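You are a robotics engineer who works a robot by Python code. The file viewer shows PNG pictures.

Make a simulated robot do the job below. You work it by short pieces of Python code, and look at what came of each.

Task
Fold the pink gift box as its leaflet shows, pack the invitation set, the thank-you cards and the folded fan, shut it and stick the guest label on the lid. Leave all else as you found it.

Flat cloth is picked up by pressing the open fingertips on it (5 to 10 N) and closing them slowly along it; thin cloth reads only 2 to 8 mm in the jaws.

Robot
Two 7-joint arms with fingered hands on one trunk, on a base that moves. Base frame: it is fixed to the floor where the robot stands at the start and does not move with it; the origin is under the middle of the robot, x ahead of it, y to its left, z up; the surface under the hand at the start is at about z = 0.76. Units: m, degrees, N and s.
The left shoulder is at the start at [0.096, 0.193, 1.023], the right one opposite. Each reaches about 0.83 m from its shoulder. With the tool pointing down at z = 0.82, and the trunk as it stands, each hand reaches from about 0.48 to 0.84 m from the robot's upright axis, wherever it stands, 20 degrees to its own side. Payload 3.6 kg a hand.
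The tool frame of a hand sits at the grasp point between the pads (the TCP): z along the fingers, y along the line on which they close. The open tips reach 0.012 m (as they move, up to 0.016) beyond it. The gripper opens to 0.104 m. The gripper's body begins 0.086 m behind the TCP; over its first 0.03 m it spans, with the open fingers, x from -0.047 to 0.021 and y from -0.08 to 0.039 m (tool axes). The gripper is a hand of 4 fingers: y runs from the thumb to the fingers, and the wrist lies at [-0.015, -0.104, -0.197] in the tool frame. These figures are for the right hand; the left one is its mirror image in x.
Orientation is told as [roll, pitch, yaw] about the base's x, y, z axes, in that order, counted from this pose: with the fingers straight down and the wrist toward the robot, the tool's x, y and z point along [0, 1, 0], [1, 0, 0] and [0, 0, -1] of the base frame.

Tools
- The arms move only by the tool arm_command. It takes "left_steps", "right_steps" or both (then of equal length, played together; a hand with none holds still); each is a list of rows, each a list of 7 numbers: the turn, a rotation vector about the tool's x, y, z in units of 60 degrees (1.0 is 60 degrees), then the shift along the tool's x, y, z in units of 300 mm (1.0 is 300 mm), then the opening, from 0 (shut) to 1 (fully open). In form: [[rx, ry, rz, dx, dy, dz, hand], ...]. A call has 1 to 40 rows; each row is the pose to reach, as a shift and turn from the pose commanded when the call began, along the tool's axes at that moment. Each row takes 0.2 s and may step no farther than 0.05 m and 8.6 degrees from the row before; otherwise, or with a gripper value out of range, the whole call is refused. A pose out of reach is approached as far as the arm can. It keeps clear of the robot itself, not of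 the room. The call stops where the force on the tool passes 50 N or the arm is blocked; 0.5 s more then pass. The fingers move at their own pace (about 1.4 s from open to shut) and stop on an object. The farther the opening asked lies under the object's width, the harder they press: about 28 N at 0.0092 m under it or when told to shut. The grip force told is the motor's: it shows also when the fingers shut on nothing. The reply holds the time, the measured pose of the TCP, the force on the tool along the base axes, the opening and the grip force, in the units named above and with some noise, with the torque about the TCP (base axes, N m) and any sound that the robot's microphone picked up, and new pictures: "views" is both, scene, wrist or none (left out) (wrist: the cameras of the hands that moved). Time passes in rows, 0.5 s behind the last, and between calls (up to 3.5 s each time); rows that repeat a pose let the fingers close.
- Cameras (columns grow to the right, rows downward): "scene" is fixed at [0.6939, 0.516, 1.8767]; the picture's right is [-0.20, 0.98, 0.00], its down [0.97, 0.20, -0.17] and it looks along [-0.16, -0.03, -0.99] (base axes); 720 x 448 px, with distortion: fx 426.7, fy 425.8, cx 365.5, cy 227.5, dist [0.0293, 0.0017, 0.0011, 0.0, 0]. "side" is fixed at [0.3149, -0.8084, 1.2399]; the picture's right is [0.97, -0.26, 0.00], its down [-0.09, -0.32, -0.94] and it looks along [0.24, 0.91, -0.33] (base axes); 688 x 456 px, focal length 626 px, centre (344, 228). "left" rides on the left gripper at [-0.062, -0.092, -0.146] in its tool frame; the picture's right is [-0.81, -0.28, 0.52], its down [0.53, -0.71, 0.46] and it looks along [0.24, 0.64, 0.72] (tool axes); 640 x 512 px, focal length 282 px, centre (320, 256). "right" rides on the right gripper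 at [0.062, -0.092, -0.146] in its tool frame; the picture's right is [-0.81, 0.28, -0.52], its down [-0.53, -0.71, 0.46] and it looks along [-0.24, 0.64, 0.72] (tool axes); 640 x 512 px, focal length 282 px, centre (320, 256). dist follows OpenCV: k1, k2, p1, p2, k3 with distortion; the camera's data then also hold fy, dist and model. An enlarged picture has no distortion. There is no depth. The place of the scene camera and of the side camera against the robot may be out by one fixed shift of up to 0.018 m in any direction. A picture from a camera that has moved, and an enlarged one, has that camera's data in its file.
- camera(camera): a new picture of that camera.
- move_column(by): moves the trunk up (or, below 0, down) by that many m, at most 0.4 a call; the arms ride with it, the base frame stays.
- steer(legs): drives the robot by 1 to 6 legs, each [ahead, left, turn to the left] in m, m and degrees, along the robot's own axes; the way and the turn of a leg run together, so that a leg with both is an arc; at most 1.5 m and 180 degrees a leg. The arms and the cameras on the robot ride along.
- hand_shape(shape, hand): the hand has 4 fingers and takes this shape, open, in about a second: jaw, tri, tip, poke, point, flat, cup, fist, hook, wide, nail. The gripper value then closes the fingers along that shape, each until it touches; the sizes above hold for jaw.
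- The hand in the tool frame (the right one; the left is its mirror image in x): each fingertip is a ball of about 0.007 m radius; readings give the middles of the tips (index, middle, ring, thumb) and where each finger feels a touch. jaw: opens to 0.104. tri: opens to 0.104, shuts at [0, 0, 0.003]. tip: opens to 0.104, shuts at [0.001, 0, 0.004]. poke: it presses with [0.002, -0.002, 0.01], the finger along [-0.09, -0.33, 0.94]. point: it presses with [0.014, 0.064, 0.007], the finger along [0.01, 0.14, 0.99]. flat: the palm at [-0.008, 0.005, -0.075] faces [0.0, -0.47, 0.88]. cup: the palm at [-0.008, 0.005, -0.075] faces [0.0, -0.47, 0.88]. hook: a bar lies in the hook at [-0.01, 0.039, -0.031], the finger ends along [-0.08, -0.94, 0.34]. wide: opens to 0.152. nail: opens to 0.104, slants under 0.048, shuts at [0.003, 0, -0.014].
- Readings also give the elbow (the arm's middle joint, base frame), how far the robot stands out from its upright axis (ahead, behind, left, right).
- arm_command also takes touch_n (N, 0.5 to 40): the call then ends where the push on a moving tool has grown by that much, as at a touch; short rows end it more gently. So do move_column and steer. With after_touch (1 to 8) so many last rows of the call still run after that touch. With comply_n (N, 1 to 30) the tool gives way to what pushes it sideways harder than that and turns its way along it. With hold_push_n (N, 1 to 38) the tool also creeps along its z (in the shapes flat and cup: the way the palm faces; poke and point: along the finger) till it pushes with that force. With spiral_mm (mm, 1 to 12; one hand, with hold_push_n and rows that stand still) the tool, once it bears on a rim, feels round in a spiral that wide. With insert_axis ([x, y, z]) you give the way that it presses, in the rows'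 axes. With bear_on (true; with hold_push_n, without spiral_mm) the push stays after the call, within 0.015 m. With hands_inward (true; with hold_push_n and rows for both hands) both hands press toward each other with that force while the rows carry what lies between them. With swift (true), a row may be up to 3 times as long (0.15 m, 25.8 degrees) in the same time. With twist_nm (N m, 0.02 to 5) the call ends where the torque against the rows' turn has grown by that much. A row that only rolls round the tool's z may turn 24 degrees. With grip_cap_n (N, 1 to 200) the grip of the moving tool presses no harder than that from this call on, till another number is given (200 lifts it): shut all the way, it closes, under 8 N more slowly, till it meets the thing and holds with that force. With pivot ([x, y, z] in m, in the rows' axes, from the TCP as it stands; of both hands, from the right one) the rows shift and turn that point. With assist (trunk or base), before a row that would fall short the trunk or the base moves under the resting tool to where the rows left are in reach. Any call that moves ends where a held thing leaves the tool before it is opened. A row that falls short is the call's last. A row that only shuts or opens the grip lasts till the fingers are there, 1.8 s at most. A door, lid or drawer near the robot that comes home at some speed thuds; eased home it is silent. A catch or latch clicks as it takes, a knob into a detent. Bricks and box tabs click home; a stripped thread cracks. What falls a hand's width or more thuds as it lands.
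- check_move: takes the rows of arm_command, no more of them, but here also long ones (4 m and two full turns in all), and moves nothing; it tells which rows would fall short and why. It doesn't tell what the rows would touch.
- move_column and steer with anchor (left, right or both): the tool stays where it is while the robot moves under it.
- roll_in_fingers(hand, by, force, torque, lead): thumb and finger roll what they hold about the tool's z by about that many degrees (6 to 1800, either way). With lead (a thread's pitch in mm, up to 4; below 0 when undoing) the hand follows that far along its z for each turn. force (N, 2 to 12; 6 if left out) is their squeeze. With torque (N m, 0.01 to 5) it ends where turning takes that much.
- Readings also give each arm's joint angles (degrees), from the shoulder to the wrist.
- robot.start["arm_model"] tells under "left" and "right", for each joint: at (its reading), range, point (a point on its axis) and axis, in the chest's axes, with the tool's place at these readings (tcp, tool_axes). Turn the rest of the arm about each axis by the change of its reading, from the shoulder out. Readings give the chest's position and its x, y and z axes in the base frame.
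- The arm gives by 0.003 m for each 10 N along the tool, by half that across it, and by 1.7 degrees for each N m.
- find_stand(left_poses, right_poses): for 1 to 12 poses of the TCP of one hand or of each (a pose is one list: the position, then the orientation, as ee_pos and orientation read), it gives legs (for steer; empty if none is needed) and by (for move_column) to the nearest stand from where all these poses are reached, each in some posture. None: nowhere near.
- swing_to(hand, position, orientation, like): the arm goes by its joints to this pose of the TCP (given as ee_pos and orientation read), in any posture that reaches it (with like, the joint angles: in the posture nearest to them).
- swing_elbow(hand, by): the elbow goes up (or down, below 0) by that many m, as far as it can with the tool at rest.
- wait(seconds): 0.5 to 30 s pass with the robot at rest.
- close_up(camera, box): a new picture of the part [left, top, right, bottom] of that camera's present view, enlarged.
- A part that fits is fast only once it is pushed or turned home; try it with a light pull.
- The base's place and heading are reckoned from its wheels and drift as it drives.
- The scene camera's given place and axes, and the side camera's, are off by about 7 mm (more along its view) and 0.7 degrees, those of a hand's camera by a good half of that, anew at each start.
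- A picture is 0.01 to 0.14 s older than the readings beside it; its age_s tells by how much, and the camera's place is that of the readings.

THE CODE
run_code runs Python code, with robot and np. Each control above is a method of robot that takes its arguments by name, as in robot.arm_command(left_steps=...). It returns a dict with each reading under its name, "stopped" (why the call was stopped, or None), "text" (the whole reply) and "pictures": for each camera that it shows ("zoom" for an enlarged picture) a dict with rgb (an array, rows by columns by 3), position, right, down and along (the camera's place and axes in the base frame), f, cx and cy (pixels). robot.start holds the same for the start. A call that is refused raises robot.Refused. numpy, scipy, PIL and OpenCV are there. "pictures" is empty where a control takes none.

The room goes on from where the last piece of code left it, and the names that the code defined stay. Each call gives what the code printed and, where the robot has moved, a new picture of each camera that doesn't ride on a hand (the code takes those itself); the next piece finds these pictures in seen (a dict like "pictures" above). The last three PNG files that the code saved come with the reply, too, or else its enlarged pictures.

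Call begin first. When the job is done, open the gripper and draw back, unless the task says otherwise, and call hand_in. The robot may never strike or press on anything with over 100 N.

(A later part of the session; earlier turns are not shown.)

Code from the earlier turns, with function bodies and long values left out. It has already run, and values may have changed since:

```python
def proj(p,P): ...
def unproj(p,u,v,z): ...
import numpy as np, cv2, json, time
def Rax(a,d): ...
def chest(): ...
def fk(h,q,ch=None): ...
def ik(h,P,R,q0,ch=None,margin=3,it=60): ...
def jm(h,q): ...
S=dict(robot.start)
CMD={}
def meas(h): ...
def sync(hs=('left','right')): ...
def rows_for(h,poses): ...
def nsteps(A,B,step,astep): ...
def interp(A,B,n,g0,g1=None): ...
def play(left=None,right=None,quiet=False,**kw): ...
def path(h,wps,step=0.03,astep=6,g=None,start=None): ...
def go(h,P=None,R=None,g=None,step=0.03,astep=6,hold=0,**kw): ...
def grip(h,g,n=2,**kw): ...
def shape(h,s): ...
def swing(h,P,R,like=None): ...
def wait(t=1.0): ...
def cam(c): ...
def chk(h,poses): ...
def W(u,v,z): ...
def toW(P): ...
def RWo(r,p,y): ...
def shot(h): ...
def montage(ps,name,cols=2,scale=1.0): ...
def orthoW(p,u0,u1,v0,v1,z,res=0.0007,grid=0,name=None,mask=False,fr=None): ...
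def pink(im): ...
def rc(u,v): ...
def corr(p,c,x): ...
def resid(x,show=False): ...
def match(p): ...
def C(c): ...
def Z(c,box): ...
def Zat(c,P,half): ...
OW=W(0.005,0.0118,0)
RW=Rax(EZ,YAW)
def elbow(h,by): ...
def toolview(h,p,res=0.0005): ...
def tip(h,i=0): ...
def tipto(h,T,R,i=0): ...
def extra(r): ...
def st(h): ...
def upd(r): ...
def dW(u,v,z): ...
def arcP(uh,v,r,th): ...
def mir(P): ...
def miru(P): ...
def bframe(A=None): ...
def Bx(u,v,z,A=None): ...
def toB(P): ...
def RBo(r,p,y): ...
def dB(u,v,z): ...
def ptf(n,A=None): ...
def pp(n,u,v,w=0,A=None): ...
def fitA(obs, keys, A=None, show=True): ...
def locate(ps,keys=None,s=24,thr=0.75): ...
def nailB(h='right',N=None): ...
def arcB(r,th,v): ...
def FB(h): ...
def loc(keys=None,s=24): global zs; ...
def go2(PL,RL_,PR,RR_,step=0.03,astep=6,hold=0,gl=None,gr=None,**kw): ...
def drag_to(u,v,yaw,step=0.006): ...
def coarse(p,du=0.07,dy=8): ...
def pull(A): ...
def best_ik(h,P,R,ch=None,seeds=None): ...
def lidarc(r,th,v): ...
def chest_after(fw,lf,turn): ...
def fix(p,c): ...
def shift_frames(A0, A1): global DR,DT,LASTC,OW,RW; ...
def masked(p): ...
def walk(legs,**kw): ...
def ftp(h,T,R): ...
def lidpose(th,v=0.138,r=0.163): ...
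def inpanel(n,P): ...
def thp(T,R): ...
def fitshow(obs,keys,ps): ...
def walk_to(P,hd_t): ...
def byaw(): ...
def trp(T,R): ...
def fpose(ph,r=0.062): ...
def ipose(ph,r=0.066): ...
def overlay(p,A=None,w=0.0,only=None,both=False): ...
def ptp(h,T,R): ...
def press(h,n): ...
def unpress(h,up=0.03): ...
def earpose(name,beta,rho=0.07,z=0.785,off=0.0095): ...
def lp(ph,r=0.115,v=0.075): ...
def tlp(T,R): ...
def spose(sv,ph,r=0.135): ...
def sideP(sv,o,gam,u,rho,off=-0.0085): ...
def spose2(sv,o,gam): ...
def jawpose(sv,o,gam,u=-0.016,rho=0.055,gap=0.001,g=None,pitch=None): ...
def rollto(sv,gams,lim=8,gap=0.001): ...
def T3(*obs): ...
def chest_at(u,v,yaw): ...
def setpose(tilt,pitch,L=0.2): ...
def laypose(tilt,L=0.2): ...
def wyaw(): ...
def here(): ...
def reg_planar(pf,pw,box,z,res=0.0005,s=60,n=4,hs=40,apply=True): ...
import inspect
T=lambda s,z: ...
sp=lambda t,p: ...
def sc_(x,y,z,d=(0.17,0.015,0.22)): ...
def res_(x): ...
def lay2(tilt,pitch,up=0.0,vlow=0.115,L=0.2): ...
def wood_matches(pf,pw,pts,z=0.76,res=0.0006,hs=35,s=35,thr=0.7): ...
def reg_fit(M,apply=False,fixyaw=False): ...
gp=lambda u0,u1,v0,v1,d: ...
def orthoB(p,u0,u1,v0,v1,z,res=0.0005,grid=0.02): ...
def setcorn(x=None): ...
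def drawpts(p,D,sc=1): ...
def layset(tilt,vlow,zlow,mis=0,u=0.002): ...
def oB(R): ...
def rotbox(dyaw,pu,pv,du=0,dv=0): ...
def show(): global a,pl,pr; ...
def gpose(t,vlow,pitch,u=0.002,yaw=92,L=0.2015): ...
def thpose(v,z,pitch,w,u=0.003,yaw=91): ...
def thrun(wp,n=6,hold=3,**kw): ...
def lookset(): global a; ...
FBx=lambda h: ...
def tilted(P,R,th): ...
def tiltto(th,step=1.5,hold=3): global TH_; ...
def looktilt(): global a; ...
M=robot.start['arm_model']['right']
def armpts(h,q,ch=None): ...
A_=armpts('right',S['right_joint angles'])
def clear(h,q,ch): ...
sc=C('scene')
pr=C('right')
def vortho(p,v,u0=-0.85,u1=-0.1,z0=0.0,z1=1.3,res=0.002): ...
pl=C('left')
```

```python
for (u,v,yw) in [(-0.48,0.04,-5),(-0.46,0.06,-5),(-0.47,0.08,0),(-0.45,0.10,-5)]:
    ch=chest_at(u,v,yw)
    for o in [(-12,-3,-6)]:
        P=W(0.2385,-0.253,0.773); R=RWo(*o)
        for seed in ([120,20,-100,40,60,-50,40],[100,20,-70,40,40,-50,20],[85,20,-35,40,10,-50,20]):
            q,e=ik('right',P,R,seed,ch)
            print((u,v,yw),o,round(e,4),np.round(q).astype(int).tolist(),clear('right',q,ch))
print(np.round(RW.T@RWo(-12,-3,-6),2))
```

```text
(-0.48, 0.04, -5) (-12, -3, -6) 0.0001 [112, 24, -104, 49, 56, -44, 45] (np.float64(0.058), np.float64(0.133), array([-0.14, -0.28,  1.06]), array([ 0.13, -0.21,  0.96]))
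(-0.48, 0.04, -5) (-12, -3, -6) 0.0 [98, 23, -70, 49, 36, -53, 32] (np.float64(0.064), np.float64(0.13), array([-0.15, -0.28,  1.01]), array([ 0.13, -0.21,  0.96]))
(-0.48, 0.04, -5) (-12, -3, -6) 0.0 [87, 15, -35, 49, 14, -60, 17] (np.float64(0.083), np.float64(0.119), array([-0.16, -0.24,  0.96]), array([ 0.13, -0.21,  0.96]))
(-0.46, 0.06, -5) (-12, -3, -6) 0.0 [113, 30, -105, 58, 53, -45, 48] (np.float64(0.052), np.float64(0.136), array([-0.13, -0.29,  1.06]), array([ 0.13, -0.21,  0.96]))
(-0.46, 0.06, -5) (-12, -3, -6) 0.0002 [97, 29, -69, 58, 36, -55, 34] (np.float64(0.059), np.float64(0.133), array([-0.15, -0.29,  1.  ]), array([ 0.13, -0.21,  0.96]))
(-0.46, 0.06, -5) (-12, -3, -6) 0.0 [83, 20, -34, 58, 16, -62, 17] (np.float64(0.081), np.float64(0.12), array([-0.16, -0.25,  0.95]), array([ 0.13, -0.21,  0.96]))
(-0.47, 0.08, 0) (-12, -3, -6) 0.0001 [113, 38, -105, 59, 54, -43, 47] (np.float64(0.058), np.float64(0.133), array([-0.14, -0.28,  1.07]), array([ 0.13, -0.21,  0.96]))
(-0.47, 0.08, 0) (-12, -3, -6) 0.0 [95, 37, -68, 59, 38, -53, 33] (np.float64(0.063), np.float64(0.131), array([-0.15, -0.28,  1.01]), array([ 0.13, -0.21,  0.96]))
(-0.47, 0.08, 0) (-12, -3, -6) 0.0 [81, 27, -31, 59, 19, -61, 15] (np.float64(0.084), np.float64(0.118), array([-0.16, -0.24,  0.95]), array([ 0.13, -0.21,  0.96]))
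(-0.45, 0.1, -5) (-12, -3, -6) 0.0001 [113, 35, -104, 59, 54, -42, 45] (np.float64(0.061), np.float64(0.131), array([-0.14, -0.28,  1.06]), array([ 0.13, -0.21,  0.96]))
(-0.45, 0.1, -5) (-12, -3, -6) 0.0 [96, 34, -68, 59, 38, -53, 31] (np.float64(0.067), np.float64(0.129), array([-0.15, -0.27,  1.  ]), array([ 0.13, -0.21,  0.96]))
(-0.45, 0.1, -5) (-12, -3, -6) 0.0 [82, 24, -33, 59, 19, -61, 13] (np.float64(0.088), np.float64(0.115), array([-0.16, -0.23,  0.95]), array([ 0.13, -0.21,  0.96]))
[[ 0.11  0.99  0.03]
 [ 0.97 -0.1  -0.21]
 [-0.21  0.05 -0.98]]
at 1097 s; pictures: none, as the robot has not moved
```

```python
wps=[(W(-0.05,-0.17,0.93),RWo(0,-5,0)),(W(0.08,-0.18,0.93),RWo(0,-5,-3)),(W(0.18,-0.19,0.92),RWo(-3,-5,-6)),(W(0.235,-0.225,0.84),RWo(-12,-4,-8)),(W(0.2385,-0.243,0.773),RWo(-17,-3,-8))]
for (u,v,yw) in [(-0.47,0.10,0),(-0.46,0.14,0),(-0.46,0.18,5),(-0.47,0.14,10)]:
    ch=chest_at(u,v,yw); print((u,v,yw))
    for seed in ([115,40,-95,80,60,-50,40],[100,30,-65,70,40,-50,20]):
        out=[]
        for P,R in wps:
            q,e=ik('right',P,R,seed,ch); c=clear('right',q,ch); out.append((round(float(e),3),int(q[1]),int(q[3]),float(c[0]),float(c[1]),float(c[2][2])))
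        print('  ',out)
```

```text
(-0.47, 0.1, 0)
   [(0.013, 88, 141, 0.155, 0.089, 1.11), (0.0, 70, 116, 0.129, 0.074, 1.12), (0.0, 54, 91, 0.085, 0.108, 1.12), (0.0, 42, 68, 0.076, 0.107, 1.09), (0.0, 36, 57, 0.083, 0.107, 1.05)]
   [(0.013, 87, 141, 0.155, 0.089, 1.11), (0.0, 66, 116, 0.129, 0.074, 1.06), (0.0, 50, 91, 0.089, 0.107, 1.04), (0.0, 39, 68, 0.083, 0.104, 1.02), (0.0, 35, 57, 0.091, 0.103, 1.0)]
(-0.46, 0.14, 0)
   [(0.005, 97, 141, 0.159, 0.092, 1.12), (0.0, 76, 116, 0.129, 0.074, 1.12), (0.0, 59, 91, 0.095, 0.108, 1.12), (0.0, 46, 68, 0.087, 0.103, 1.09), (0.0, 41, 58, 0.094, 0.101, 1.06)]
   [(0.005, 99, 141, 0.159, 0.092, 1.15), (0.0, 73, 116, 0.129, 0.074, 1.07), (0.0, 56, 91, 0.098, 0.107, 1.05), (0.0, 44, 68, 0.093, 0.099, 1.02), (0.0, 39, 58, 0.1, 0.097, 1.0)]
(-0.46, 0.18, 5)
   [(0.0, 112, 138, 0.163, 0.093, 1.11), (0.0, 88, 114, 0.129, 0.074, 1.11), (0.0, 71, 91, 0.106, 0.108, 1.12), (0.0, 57, 69, 0.1, 0.097, 1.09), (0.0, 51, 58, 0.107, 0.094, 1.06)]
   [(0.0, 117, 138, 0.163, 0.093, 1.21), (0.0, 88, 114, 0.129, 0.074, 1.11), (0.0, 67, 91, 0.107, 0.108, 1.06), (0.0, 55, 69, 0.104, 0.094, 1.03), (0.0, 49, 58, 0.111, 0.091, 1.01)]
(-0.47, 0.14, 10)
   [(0.012, 113, 141, 0.154, 0.091, 1.13), (0.0, 91, 119, 0.129, 0.074, 1.11), (0.0, 74, 96, 0.096, 0.108, 1.12), (0.0, 62, 74, 0.085, 0.104, 1.09), (0.0, 56, 65, 0.09, 0.103, 1.07)]
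   [(0.012, 120, 141, 0.154, 0.091, 1.22), (0.0, 92, 119, 0.129, 0.074, 1.12), (0.0, 72, 96, 0.097, 0.107, 1.07), (0.0, 59, 74, 0.089, 0.101, 1.04), (0.0, 54, 65, 0.094, 0.101, 1.01)]
at 1097 s; pictures: none, as the robot has not moved
```

```python
go2(W(-0.13,0.32,0.96),RWo(0,-5,-15),W(-0.14,-0.27,0.95),RWo(0,-5,5))
walk_to(W(-0.47,0.15,0),byaw(0) if False else S['robot x, y, heading'][2]+1.5); print(here())
sync(); st('right'); st('left')
pr=C('right'); pl=C('left'); b=Z('scene',[100,150,260,400]); b2=Z('scene',[300,170,470,330])
M1=wood_matches(b,masked(pr),gp(0.03,0.27,-0.27,-0.12,0.03),thr=0.85); M2=wood_matches(b2,masked(pl),gp(-0.03,0.27,0.2,0.29,0.03),thr=0.85)
for m in M1+M2: print(np.round(m[:2],3),np.round(np.array(m[2:4])*1000,1),round(m[4],2))
montage([pl['rgb'],pr['rgb']],'m.png',2)
```

```text
left W [-0.1272  0.3203  0.96  ] o [ -0.1  -5.6 -15. ] F [0.8 0.2 0.2] w 0.0492 gf 0.0 q [93, 80, -52, 129, 68, -65, 37] T None
right W [-0.1383 -0.2718  0.9519] o [ 0.  -4.8  5. ] F [-0.5 -0.3 -0.6] w 0.0515 gf 0.0 q [108, 87, -70, 124, 70, -59, 35] T None
[0.0826, 0.1096, 23.4] None 
(array([-0.47 ,  0.153,  0.   ]), np.float64(-0.4))
right W [ 0.0192 -0.175   0.9526] o [-0.1 -5.   6.5] F [0.3 0.2 0.6] w 0.0515 gf 0.1 q [108, 87, -70, 124, 70, -59, 35] T None
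left W [0.0147 0.417  0.9619] o [ -0.1  -5.3 -13.7] F [-0.2  0.6 -0.9] w 0.0492 gf 0.0 q [93, 80, -52, 129, 68, -65, 37] T None
[ 0.03 -0.18] [2.2 0.2] 0.88
[ 0.06 -0.18] [2.6 0.8] 0.86
[ 0.06 -0.15] [2.  0.5] 0.88
[ 0.06 -0.12] [1.8 0.8] 0.92
[ 0.09 -0.21] [3.5 1.3] 0.87
[ 0.09 -0.18] [2.1 1.2] 0.88
[ 0.09 -0.15] [1.6 0.3] 0.9
[ 0.09 -0.12] [1.4 1. ] 0.87
[ 0.12 -0.21] [2.8 1.1] 0.96
[ 0.12 -0.18] [2.7 1.1] 0.96
[ 0.15 -0.21] [2.6 1.2] 0.99
[ 0.15 -0.18] [2.6 1.2] 0.99
[ 0.15 -0.15] [2.7 2.6] 0.87
[ 0.18 -0.21] [2.9 1.3] 0.99
[ 0.18 -0.18] [3.  1.3] 0.99
[ 0.18 -0.15] [2.4 2. ] 0.92
[ 0.18 -0.12] [ 2.4 -1.3] 0.87
[ 0.21 -0.18] [2.7 1.3] 0.99
[ 0.24 -0.18] [3.  1.4] 0.97
[ 0.24 -0.15] [2.6 1.4] 0.97
[ 0.27 -0.18] [1.3 1.6] 0.95
[ 0.27 -0.15] [1.4 1.6] 0.96
[ 0.27 -0.12] [2.9 1.3] 0.98
[0.03 0.26] [0.1 0.9] 0.9
[0.06 0.23] [-0.3  3.4] 0.91
[0.06 0.26] [-0.6 -0.3] 0.9
[0.06 0.29] [ -2.3 -10.3] 0.86
[0.15 0.2 ] [-0.1  1.2] 0.96
[0.18 0.2 ] [0.8 1.2] 0.98
[0.18 0.23] [0.9 1.2] 0.97
[0.21 0.2 ] [0.8 0.6] 0.9
[0.21 0.23] [0.4 1.8] 0.92
[0.21 0.29] [0.9 0.5] 0.86
[0.24 0.2 ] [0.5 1.3] 0.89
[0.24 0.23] [0.3 0.8] 0.91
[0.24 0.26] [0.9 1.1] 0.94
[0.24 0.29] [0.6 1.1] 0.92
[0.27 0.2 ] [0.7 1.5] 0.92
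[0.27 0.23] [0.5 1. ] 0.93
[0.27 0.26] [0.6 1.1] 0.96
[0.27 0.29] [0.8 1.2] 0.94
at 1102 s; pictures: scene, side, m.png
```

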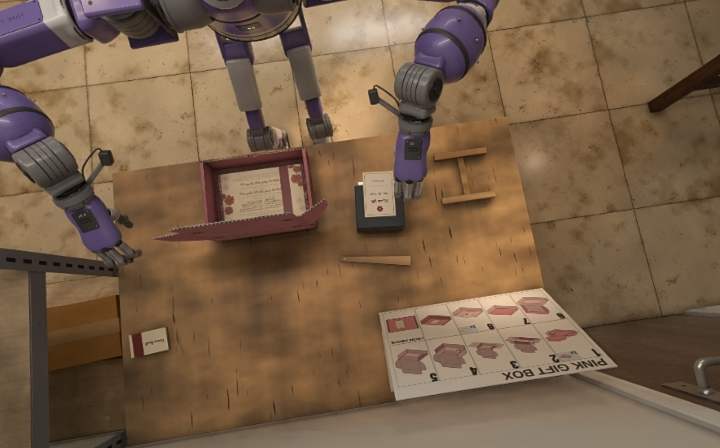

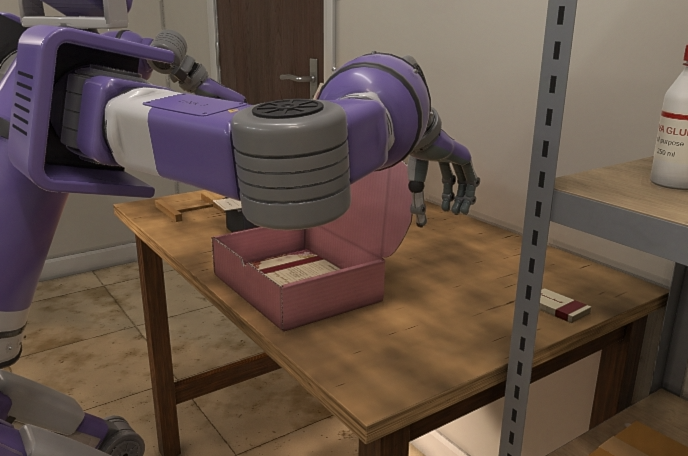

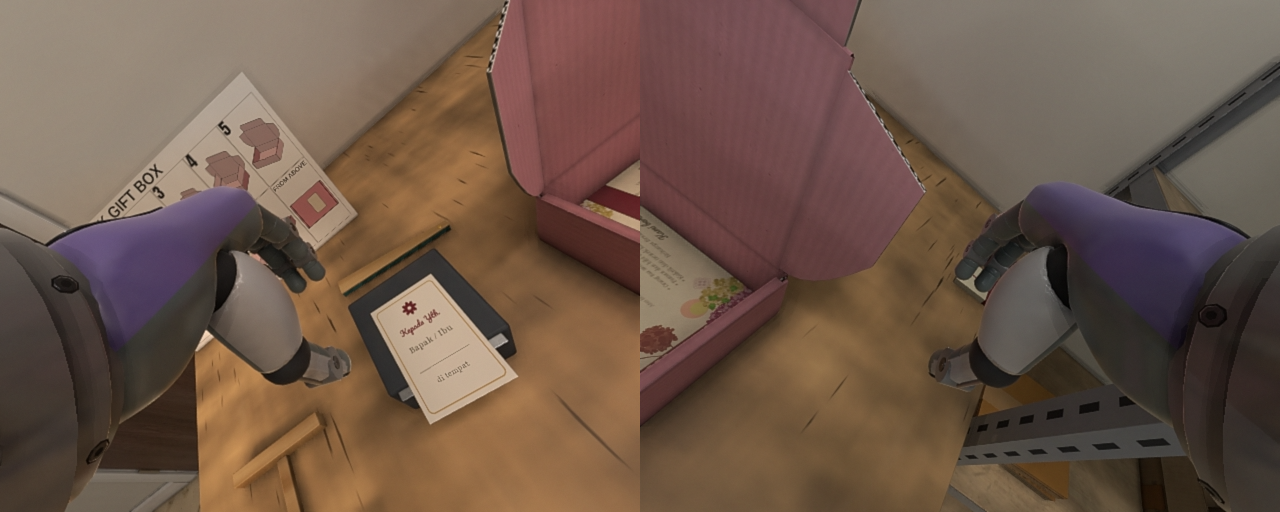

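```python
reg_fit(M1+M2,apply=True)
for P,R in [(W(0.10,-0.185,0.95),RWo(0,-5,-3)),(W(0.18,-0.195,0.93),RWo(-3,-5,-6)),(W(0.232,-0.222,0.85),RWo(-12,-4,-8))]:
    go('right',P,R,g=0.8,step=0.015)
    print(clear('right',S['right_joint angles'],None))
pr=C('right')
montage([pr['rgb'],orthoW(masked(pr),0.16,0.32,-0.36,-0.17,0.772,res=0.0003,grid=0.02)],'m.png',2)
```

```text
shift [1.58 1.09 0.26] [ 0.4  0.2  0.3  0.4  1.   0.6  0.8  0.8  0.3  0.4  0.2  0.2  1.7  0.4  0.5  0.8  2.4  0.3  0.5  0.3  1.2  1.   0.8  0.6  2.9  1.4 11.2  0.8  0.1  0.3  0.6
  0.5  0.9  0.3  0.7  0.5  0.5  0.1  0.5  0.4  0.6]
frame shift mm [1.6 1.1 0. ] deg 0.26
right W [ 0.1001 -0.1848  0.9503] o [ 0.1 -5.2 -3.2] F [ 0.1 -0.1 -0.5] w 0.081 gf 0.1 q [108, 72, -69, 108, 62, -65, 41] T None
(np.float64(0.123), np.float64(0.082), array([-0.27, -0.33,  1.1 ]), array([-0.02, -0.19,  1.14]))
right W [ 0.18   -0.1942  0.928 ] o [-2.8 -4.6 -6. ] F [-0.6 -0.4 -0.3] w 0.081 gf 0.2 q [108, 58, -71, 86, 57, -64, 36] T None
(np.float64(0.099), np.float64(0.116), array([-0.21, -0.29,  1.08]), array([ 0.06, -0.19,  1.12]))
right W [ 0.2335 -0.2208  0.8506] o [-11.9  -3.7  -7.9] F [0.7 0.9 0.5] w 0.081 gf 0.0 q [104, 45, -74, 64, 47, -57, 31] T None
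(np.float64(0.102), np.float64(0.094), array([-0.16, -0.24,  1.05]), array([ 0.12, -0.18,  1.04]))
at 1107 s; pictures: scene, side, m.png
```

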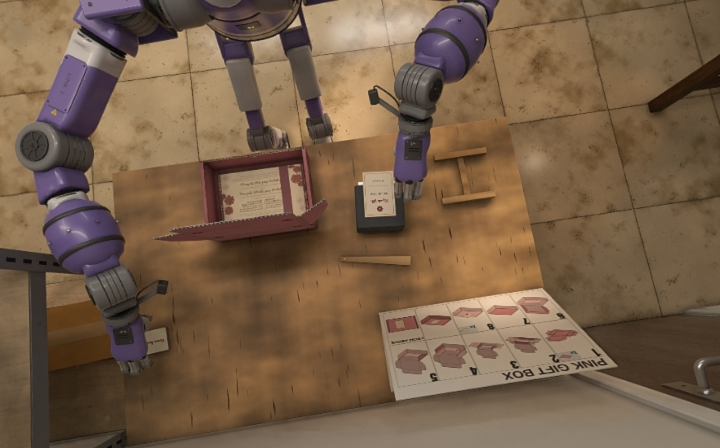

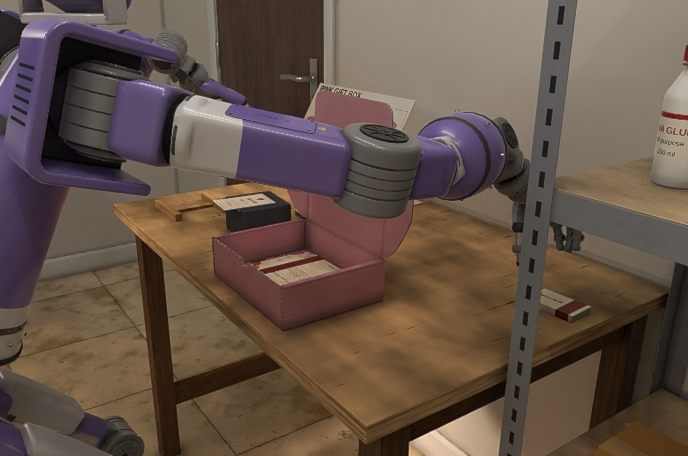

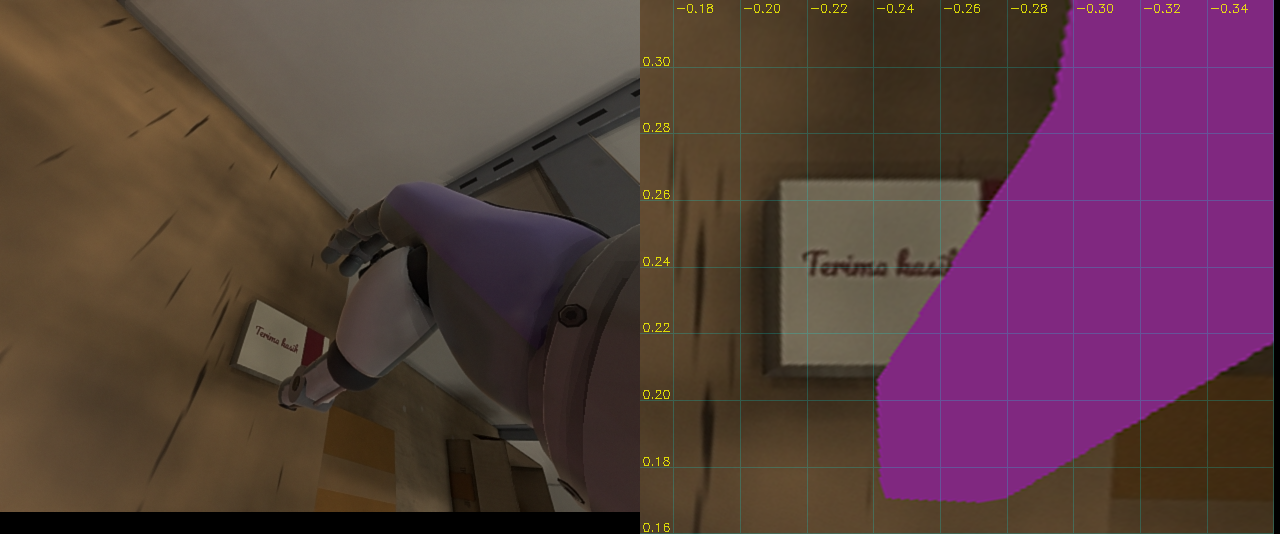

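```python
R=RWo(-10,0,-7); P=W(0.2383,-0.243,0.772)
q,e=ik('right',P,R,S['right_joint angles']); print(e,clear('right',q,None))
go('right',P+[0,0,0.025],R,g=0.75,step=0.012,touch_n=4)
go('right',P-[0,0,0.003],R,step=0.003,touch_n=2.5)
print([toW(tip('right',i)).round(4) for i in range(4)],clear('right',S['right_joint angles'],None))
pr=C('right'); c2=Zat('side',W(0.238,-0.263,0.79),60); montage([pr['rgb'],c2['rgb']],'m.png',2)
```

```text
3.588146936765462e-05 (np.float64(0.096), np.float64(0.108), array([-0.15, -0.21,  1.03]), array([ 0.14, -0.21,  0.97]))
right W [ 0.2376 -0.2427  0.7976] o [-10.2  -0.2  -7.3] F [-0.4  0.2 -0.9] w 0.077 gf 0.0 q [101, 39, -72, 48, 54, -50, 20] T None
  stopped: stopped in row 10 (right hand): the force on the tool changed by as much as was asked; the commanded pose now lies on the row's line, as far along as the tool got
right W [ 0.239  -0.2416  0.7726] o [-10.2  -0.3  -7.2] F [0.3 0.4 0.2] w 0.0776 gf 0.2 q [99, 38, -72, 45, 53, -47, 19] T [[0.0101, 0.0514, 0.0115], None, None, None]
[array([ 0.2854, -0.2419,  0.7679]), array([ 0.2837, -0.2593,  0.7709]), array([ 0.2818, -0.2743,  0.7775]), array([ 0.1921, -0.2355,  0.7692])] (np.float64(0.097), np.float64(0.107), array([-0.15, -0.21,  1.02]), array([ 0.14, -0.21,  0.97]))
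at 1113 s; pictures: scene, side, m.png
```

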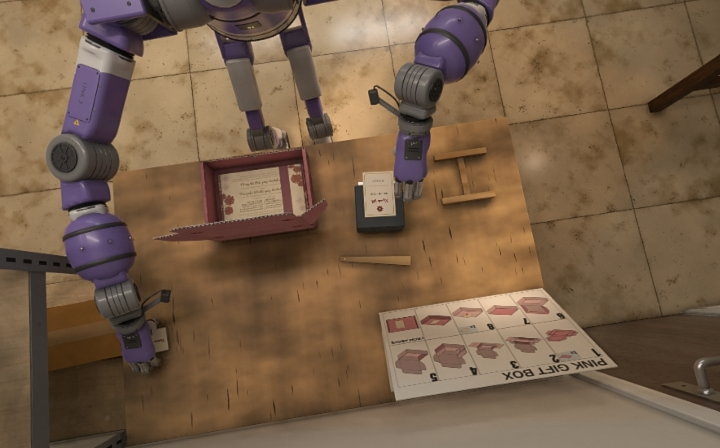

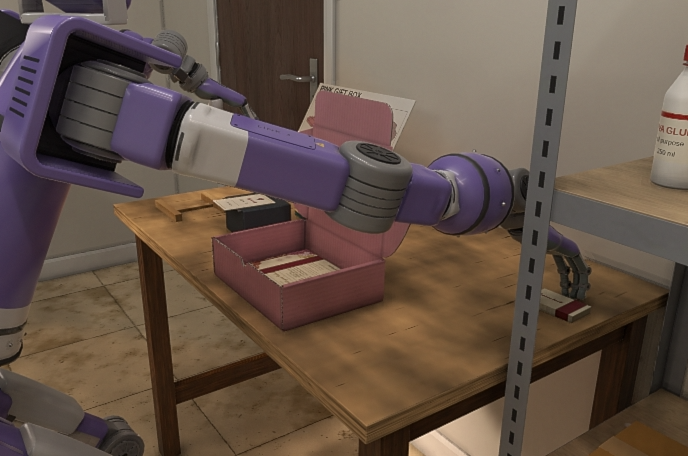

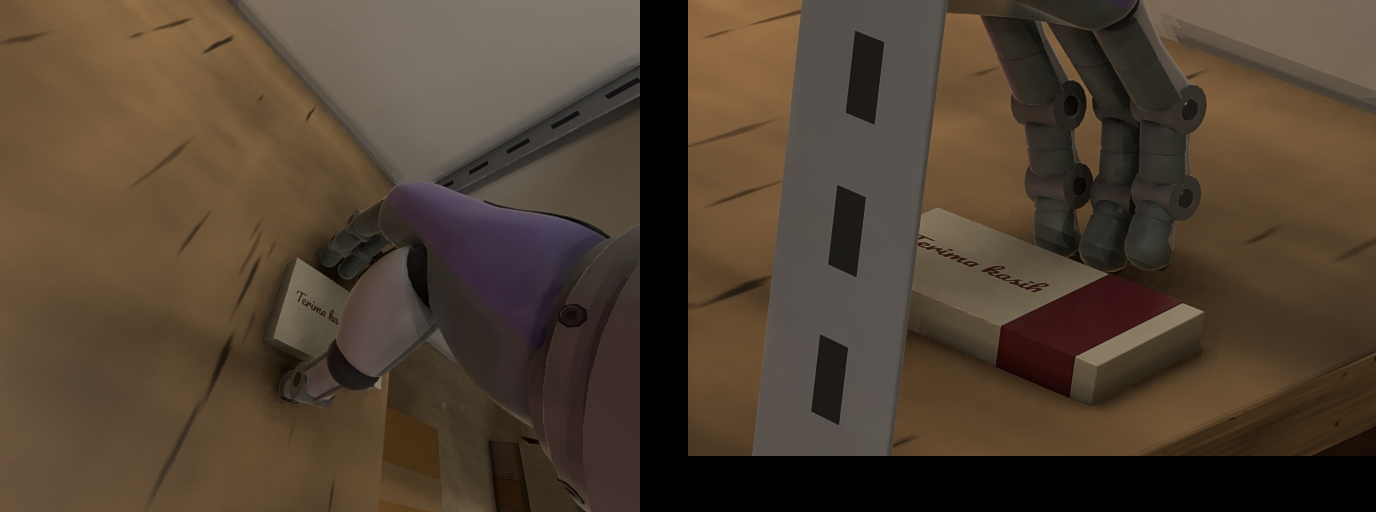

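```python
R=RWo(-4,-0.3,-7); P=W(0.2385,-0.247,0.7728)
q,e=ik('right',P,R,S['right_joint angles']); c=clear('right',q,None); print(e,c)
if c[0]>=0.08:
    go('right',P+[0,0,0.002],R,step=0.003,astep=1.5,touch_n=3)
    go('right',P,R,step=0.002,touch_n=3)
P,R=CMD['right']
play(right=[(P,R,g) for g in (0.7,0.65,0.6,0.55,0.5,0.0,0.0,0.0,0.0)],grip_cap_n=12)
print([toW(tip('right',i)).round(4) for i in range(4)])
go('right',P+[0,0,0.02],R,step=0.006,hold=3); print(S['right_mean force'])
pr=C('right'); c2=Zat('side',W(0.238,-0.263,0.79),60); montage([pr['rgb'],c2['rgb']],'m.png',2)
```

```text
0.00011658408849961437 (np.float64(0.081), np.float64(0.124), array([-0.15, -0.21,  1.02]), array([ 0.13, -0.24,  0.97]))
right W [ 0.2367 -0.2486  0.7754] o [-4.   0.2 -6.8] F [-0.5 -0.7  0. ] w 0.0771 gf 0.1 q [98, 38, -68, 41, 62, -45, 11] T None
right W [ 0.2372 -0.2474  0.7739] o [-4.   0.2 -6.8] F [-0.9  0.2  0.4] w 0.0771 gf 0.1 q [98, 38, -68, 41, 62, -45, 11] T None
right W [ 0.2373 -0.2474  0.7739] o [-4.   0.2 -6.8] F [ 0.1 -0.   0.3] w 0.0506 gf 11.9 q [98, 38, -68, 41, 62, -45, 11] T [[0.0062, 0.027, 0.0036], [-0.012, 0.029, 0.0038], [-0.0275, 0.03, 0.0024], [0.0009, -0.0274, 0.0032]]
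[array([ 0.2693, -0.2453,  0.7692]), array([ 0.2702, -0.2622,  0.7705]), array([ 0.2683, -0.2786,  0.7756]), array([ 0.2057, -0.2425,  0.771 ])]
right W [ 0.2374 -0.2485  0.792 ] o [-4.   0.2 -6.8] F [-0.7  0.4 -0.4] w 0.0506 gf 12.5 q [100, 40, -68, 44, 62, -48, 12] T [[0.0062, 0.0275, 0.0036], [-0.012, 0.0295, 0.005], [-0.0275, 0.0302, 0.0016], [0.0013, -0.0268, 0.0033]]
[-0.03, -0.33, -0.28]
at 1119 s; pictures: scene, side, m.png
```

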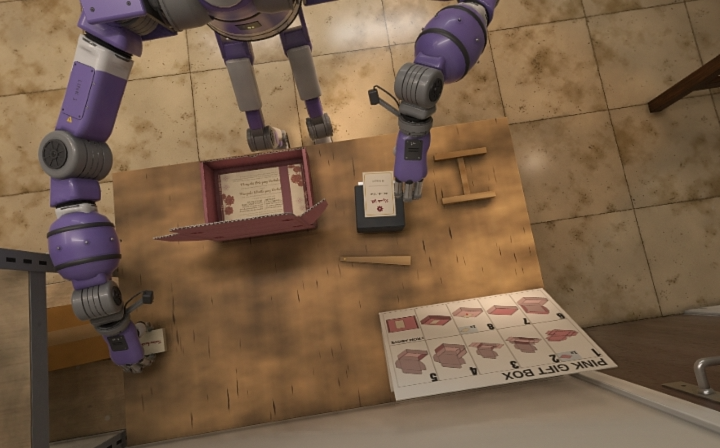

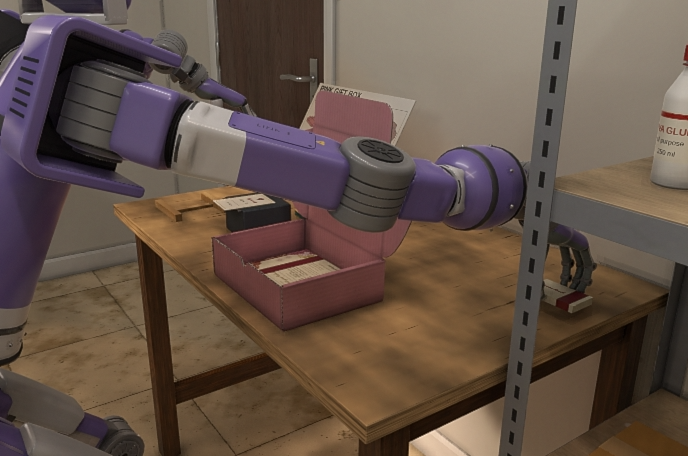

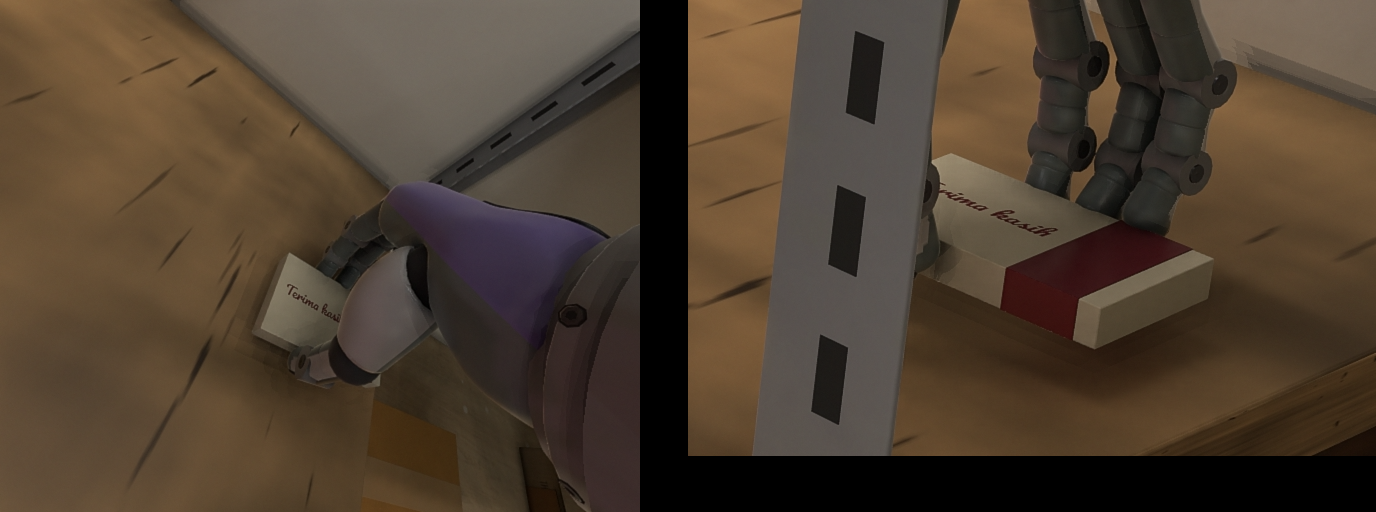

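```python
for P,R in [(W(0.235,-0.215,0.85),RWo(-4,0,-7)),(W(0.18,-0.195,0.93),RWo(-3,-3,-6)),(W(0.10,-0.185,0.95),RWo(0,-5,-3)),(W(0.02,-0.185,0.95),RWo(0,-5,5))]:
    go('right',P,R,step=0.012)
RL=RWo(0,0,-13.5)
go('left',W(0.12,0.36,0.93),RL,g=0.4)
go('left',W(0.165,0.342,0.84),RL)
pl=C('left')
montage([pl['rgb'],orthoW(masked(pl),0.08,0.24,0.22,0.46,0.772,res=0.00035,grid=0.02),Zat('side',W(0.16,0.33,0.79),50)['rgb']],'m.png',2)
```

```text
right W [ 0.2341 -0.2185  0.8516] o [-4.   0.2 -6.8] F [-0.4 -0.2 -0.5] w 0.0504 gf 12.4 q [103, 43, -67, 57, 57, -57, 21] T [[0.0057, 0.0275, 0.0042], [-0.0118, 0.0292, 0.0039], [-0.0275, 0.0302, 0.0024], [-0.0005, -0.0281, 0.0036]]
right W [ 0.1804 -0.1978  0.9305] o [-2.8 -2.6 -5.9] F [ 0.1  0.5 -0.6] w 0.0504 gf 12.4 q [106, 56, -66, 84, 58, -67, 32] T [[0.0061, 0.0269, 0.0037], [-0.0111, 0.0285, 0.0046], [-0.0281, 0.0297, 0.0034], [-0.0001, -0.028, 0.0032]]
right W [ 0.1001 -0.1879  0.9502] o [ 0.4 -4.7 -3.1] F [ 0.5  0.6 -0.7] w 0.0495 gf 12.3 q [102, 72, -62, 107, 62, -66, 39] T [[0.0052, 0.0285, 0.0046], [-0.0112, 0.0292, 0.005], [-0.0264, 0.0304, 0.0045], [0.0017, -0.0274, 0.0026]]
right W [ 0.0205 -0.1881  0.9514] o [ 0.1 -4.7  5.3] F [-0.2  0.2 -1. ] w 0.0493 gf 11.9 q [97, 87, -61, 122, 69, -58, 34] T [[0.0047, 0.0261, 0.0039], [-0.011, 0.028, 0.0033], [-0.0273, 0.0287, 0.0052], [0.0014, -0.028, 0.003]]
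left W [0.1222 0.3583 0.9304] o [ -0.2   0.  -13.4] F [-0.2  0.5  0.1] w 0.0418 gf 0.0 q [97, 52, -57, 104, 59, -75, 32] T None
left W [0.1632 0.3397 0.8389] o [ -0.2  -0.1 -13.4] F [ 1.  -0.3  0.1] w 0.0418 gf 0.0 q [93, 44, -62, 90, 52, -64, 30] T None
at 1129 s; pictures: scene, side, m.png
```

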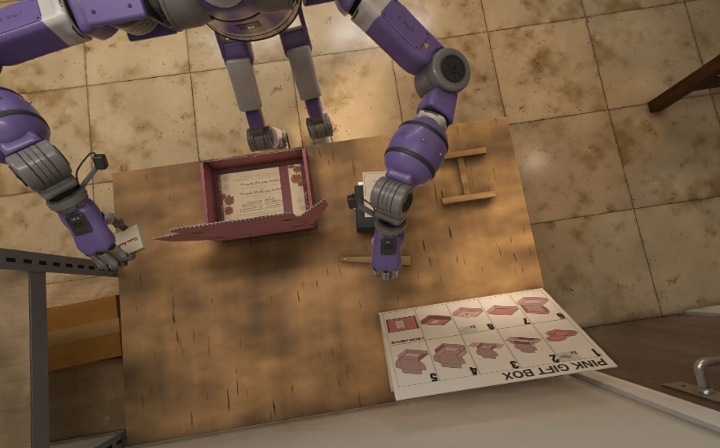

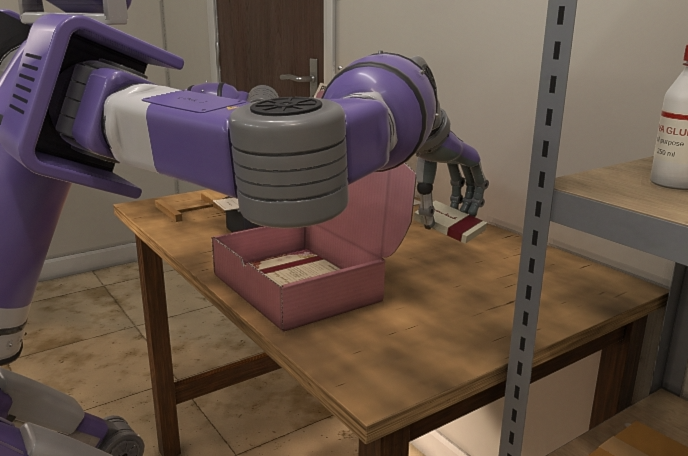

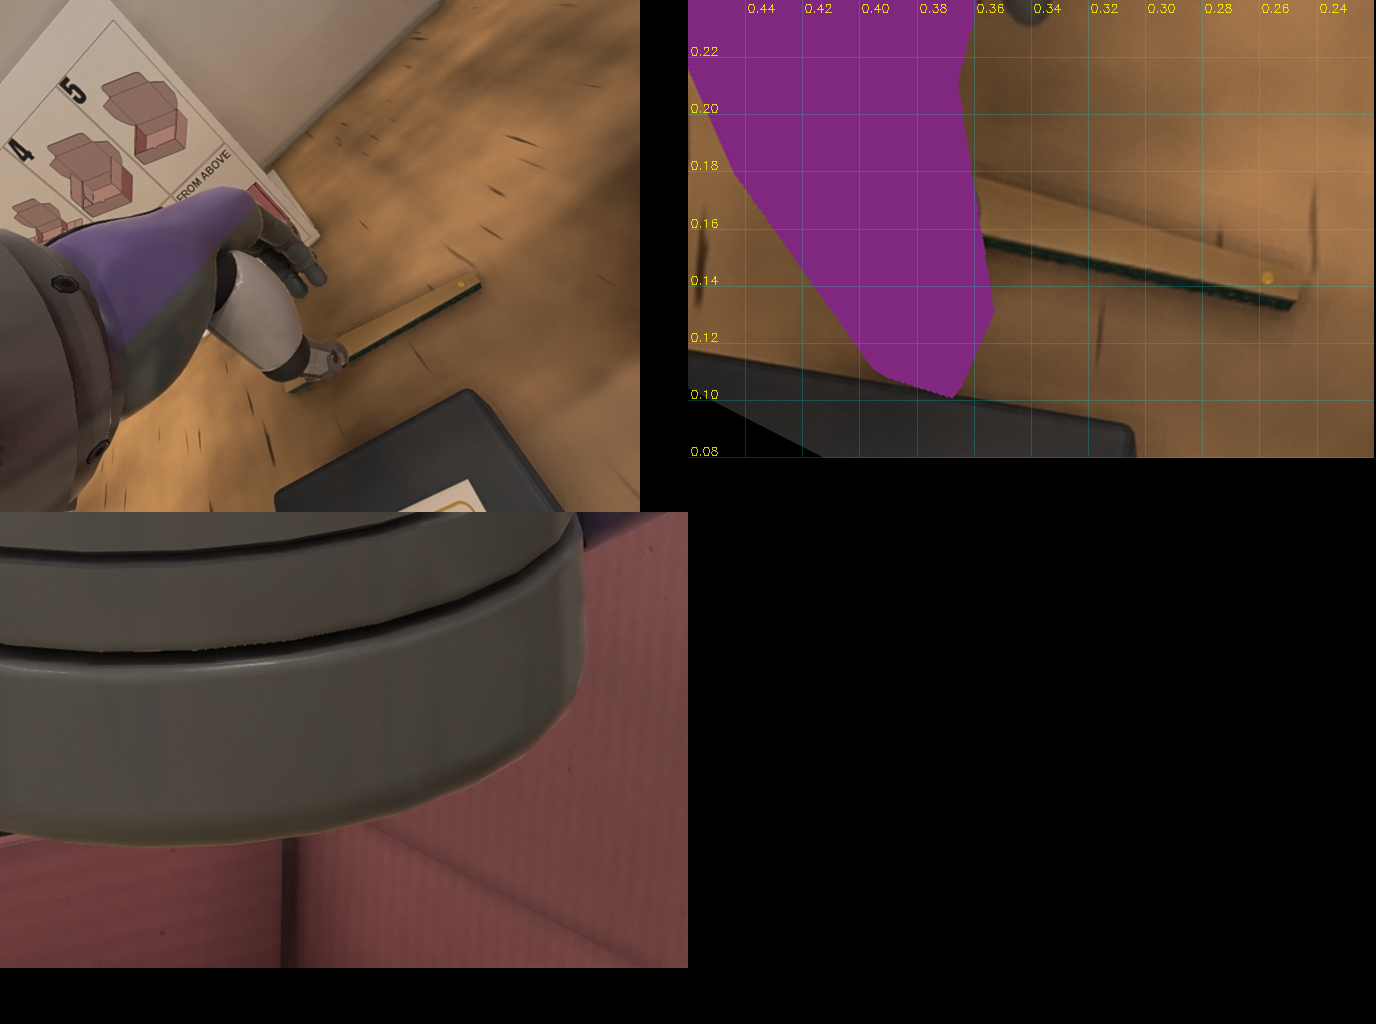

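```python
for o in (60,75,90):
    q,e=ik('right',Bx(-0.021,-0.045,0.80),RBo(-3,0,o),[110,70,-80,120,90,-50,0]); print(o,np.round(q),round(e,4))
print(chk('right',[(W(-0.03,-0.17,0.90),RWo(0,0,45),0),(Bx(-0.025,-0.13,0.89),RBo(0,0,80),0),(Bx(-0.021,-0.045,0.885),RBo(0,0,90),0),(Bx(-0.021,-0.045,0.80),RBo(0,0,90),0)]))
pr=C('right'); c2=Zat('side',meas('right')[0],50); montage([pr['rgb'],c2['rgb']],'m.png',2)
```

```text
60 [ 97.  66. -91. 136.  49. -47.  23.] 0.0002
75 [ 98.  66. -90. 131.  68. -43.  -5.] 0.0
90 [ 99.  64. -89. 126.  86. -46. -32.] 0.0002
every row is in reach
right fingertips at the last pose, as now bent (base frame): [[0.465, 0.183, 0.799], [0.48, 0.19, 0.799], [0.496, 0.195, 0.803], [0.492, 0.124, 0.799]]
at 1129 s; pictures: scene, side, m.png
```

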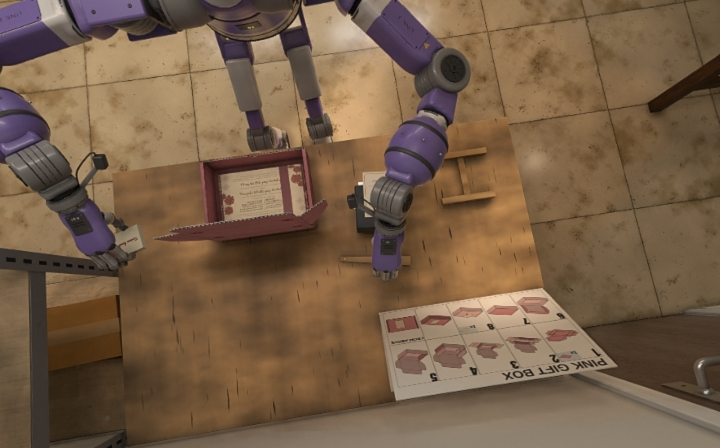

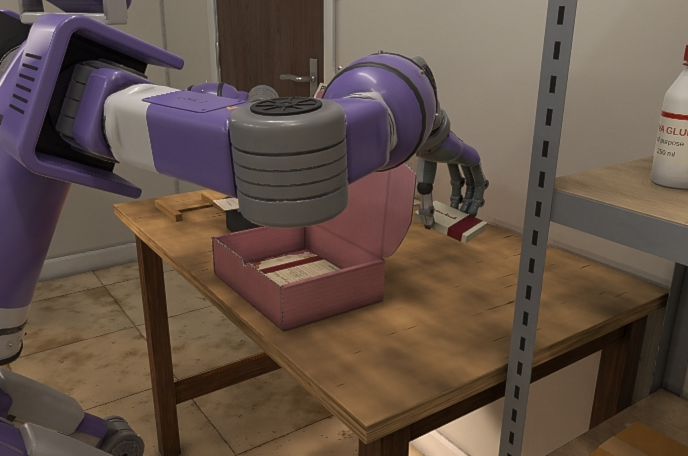

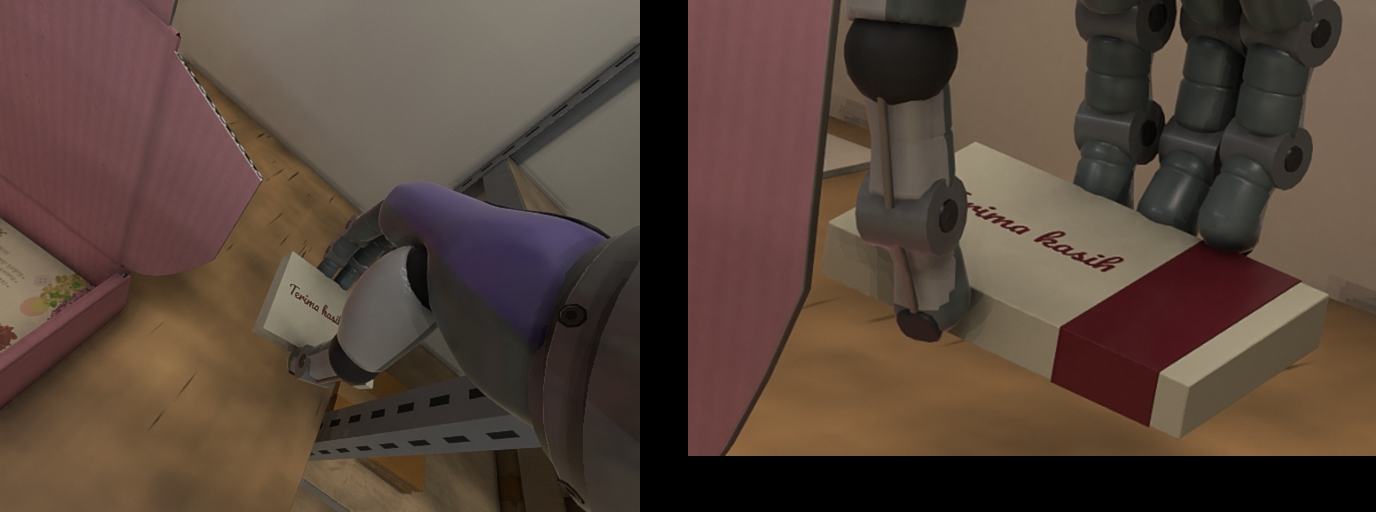

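```python
play(right=path('right',[(W(-0.05,-0.18,0.91),RWo(-6,0,40)),(Bx(-0.025,-0.17,0.885),RBo(-10,0,80)),(Bx(-0.021,-0.045,0.88),RBo(-10,0,90))],step=0.015,astep=5))
go('right',Bx(-0.021,-0.045,0.805),RBo(-10,0,90),step=0.012)
go('right',Bx(-0.021,-0.045,0.784),RBo(-10,0,90),step=0.003,touch_n=1.5)
print([toB(tip('right',i)).round(4) for i in range(4)])
pr=C('right'); a=Z('scene',[180,120,340,250]); montage([pr['rgb'],a['rgb']],'m.png',2)
```

```text
right W [-0.0873  0.0337  0.8823] o [-9.6 -0.1 85.7] F [-0.3 -0.4 -0.3] w 0.0491 gf 12.0 q [100, 68, -74, 135, 88, -55, -26] T [[0.0054, 0.0282, 0.0038], [-0.0115, 0.0284, 0.0041], [-0.0265, 0.0303, 0.0074], [-0.0007, -0.0269, 0.0032]]
right W [-0.0882  0.0326  0.8076] o [-9.5 -0.1 85.8] F [-0.4  0.5 -0.5] w 0.0491 gf 12.1 q [90, 67, -79, 131, 77, -47, -29] T [[0.0052, 0.0278, 0.004], [-0.012, 0.0285, 0.0038], [-0.0278, 0.0302, 0.0065], [-0.0002, -0.0266, 0.0031]]
  stopped: stopped in row 7 (right hand): the force on the tool changed by as much as was asked; the commanded pose now lies on the row's line, as far along as the tool got
right W [-0.0874  0.0335  0.7919] o [-9.7 -0.2 85.8] F [ 0.4 -0.1  0.5] w 0.0491 gf 12.0 q [88, 66, -80, 130, 75, -45, -29] T [[0.006, 0.0288, 0.0041], [-0.0109, 0.0289, 0.0042], [-0.0269, 0.0293, 0.0075], [0.001, -0.0272, 0.0033]]
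[array([-0.0264, -0.0158,  0.7868]), array([-0.0101, -0.0139,  0.7901]), array([ 0.0055, -0.0157,  0.7967]), array([-0.0217, -0.0792,  0.7886])]
at 1138 s; pictures: scene, side, m.png
```

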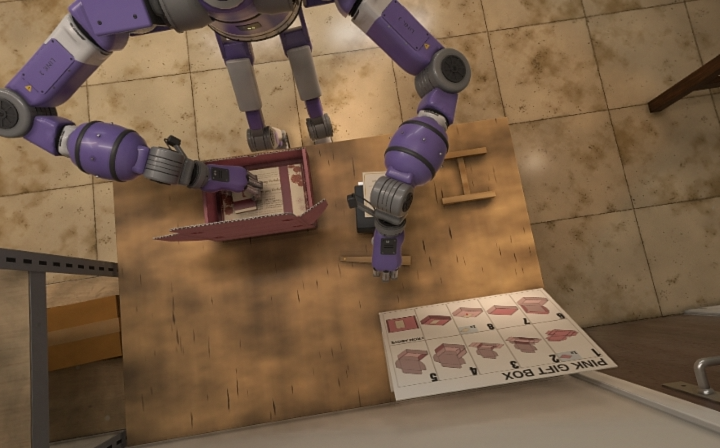

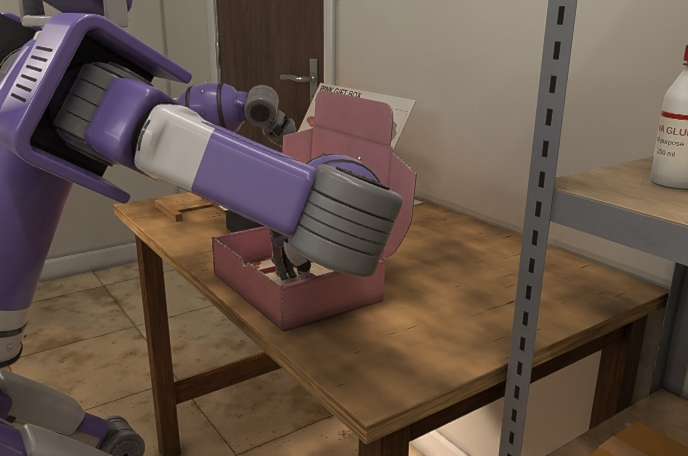

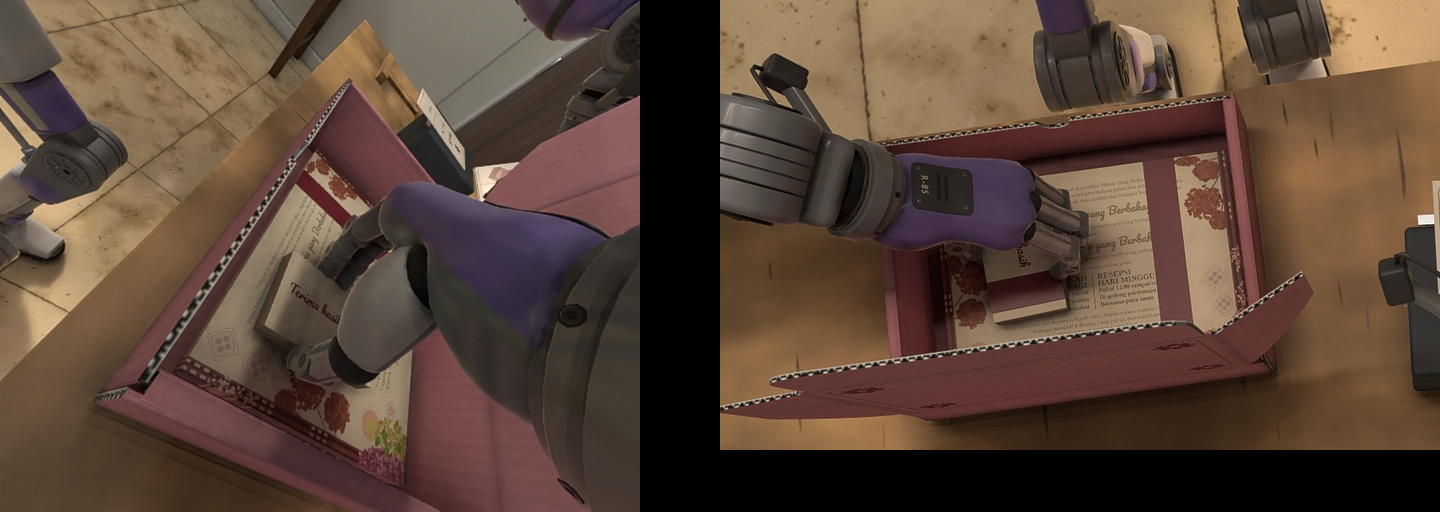

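```python
P,R=CMD['right']
go('right',P-[0,0,0.001],R,quiet=True); P,R=CMD['right']
play(right=[(P,R,g) for g in (0.5,0.56,0.62,0.65,0.65)],grip_cap_n=200)
go('right',P+[0,0,0.09],R,step=0.015)
go('right',W(-0.06,-0.16,0.93),RWo(0,-5,45),g=0.5)
RL=RWo(0,0,-13.5); PF=W(0.1635,0.340,0.772)
go('left',PF+[0,0,0.02],RL,g=0.35,step=0.012,touch_n=3)
go('left',PF-[0,0,0.003],RL,step=0.003,touch_n=2)
print([toW(tip('left',i)).round(4) for i in range(4)])
pl=C('left'); a=Z('scene',[180,120,340,250]); montage([pl['rgb'],a['rgb'],Zat('side',W(0.16,0.33,0.79),50)['rgb']],'m.png',2)
```

```text
right W [-0.0872  0.0338  0.7915] o [-9.7 -0.2 85.8] F [-0.   0.2  0.8] w 0.0684 gf 0.0 q [88, 66, -80, 130, 75, -45, -29] T None
right W [-0.0879  0.033   0.8802] o [-9.7 -0.2 85.8] F [-0.1  0.4 -0.8] w 0.0684 gf 0.0 q [97, 68, -71, 135, 87, -55, -26] T None
right W [-0.0591 -0.1589  0.93  ] o [ 0.2 -5.1 44.8] F [-0.3  0.9 -0.1] w 0.0515 gf 0.1 q [95, 99, -64, 123, 111, -48, -28] T None
left W [0.165  0.3389 0.7905] o [ -0.2  -0.2 -13.4] F [ 0.4 -0.4  0.2] w 0.0352 gf 0.0 q [89, 43, -63, 88, 49, -59, 31] T None
  stopped: stopped in row 8 (left hand): the force on the tool changed by as much as was asked; the commanded pose now lies on the row's line, as far along as the tool got
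left W [0.1646 0.3381 0.7733] o [ -0.2  -0.2 -13.4] F [ 1.  -0.3  0. ] w 0.0356 gf 0.0 q [87, 42, -63, 87, 47, -57, 31] T [None, None, None, [-0.0044, -0.0303, 0.0118]]
[array([0.1876, 0.3267, 0.7691]), array([0.191 , 0.3432, 0.7693]), array([0.1953, 0.3603, 0.7732]), array([0.1392, 0.3441, 0.7698])]
at 1149 s; pictures: scene, side, m.png
```

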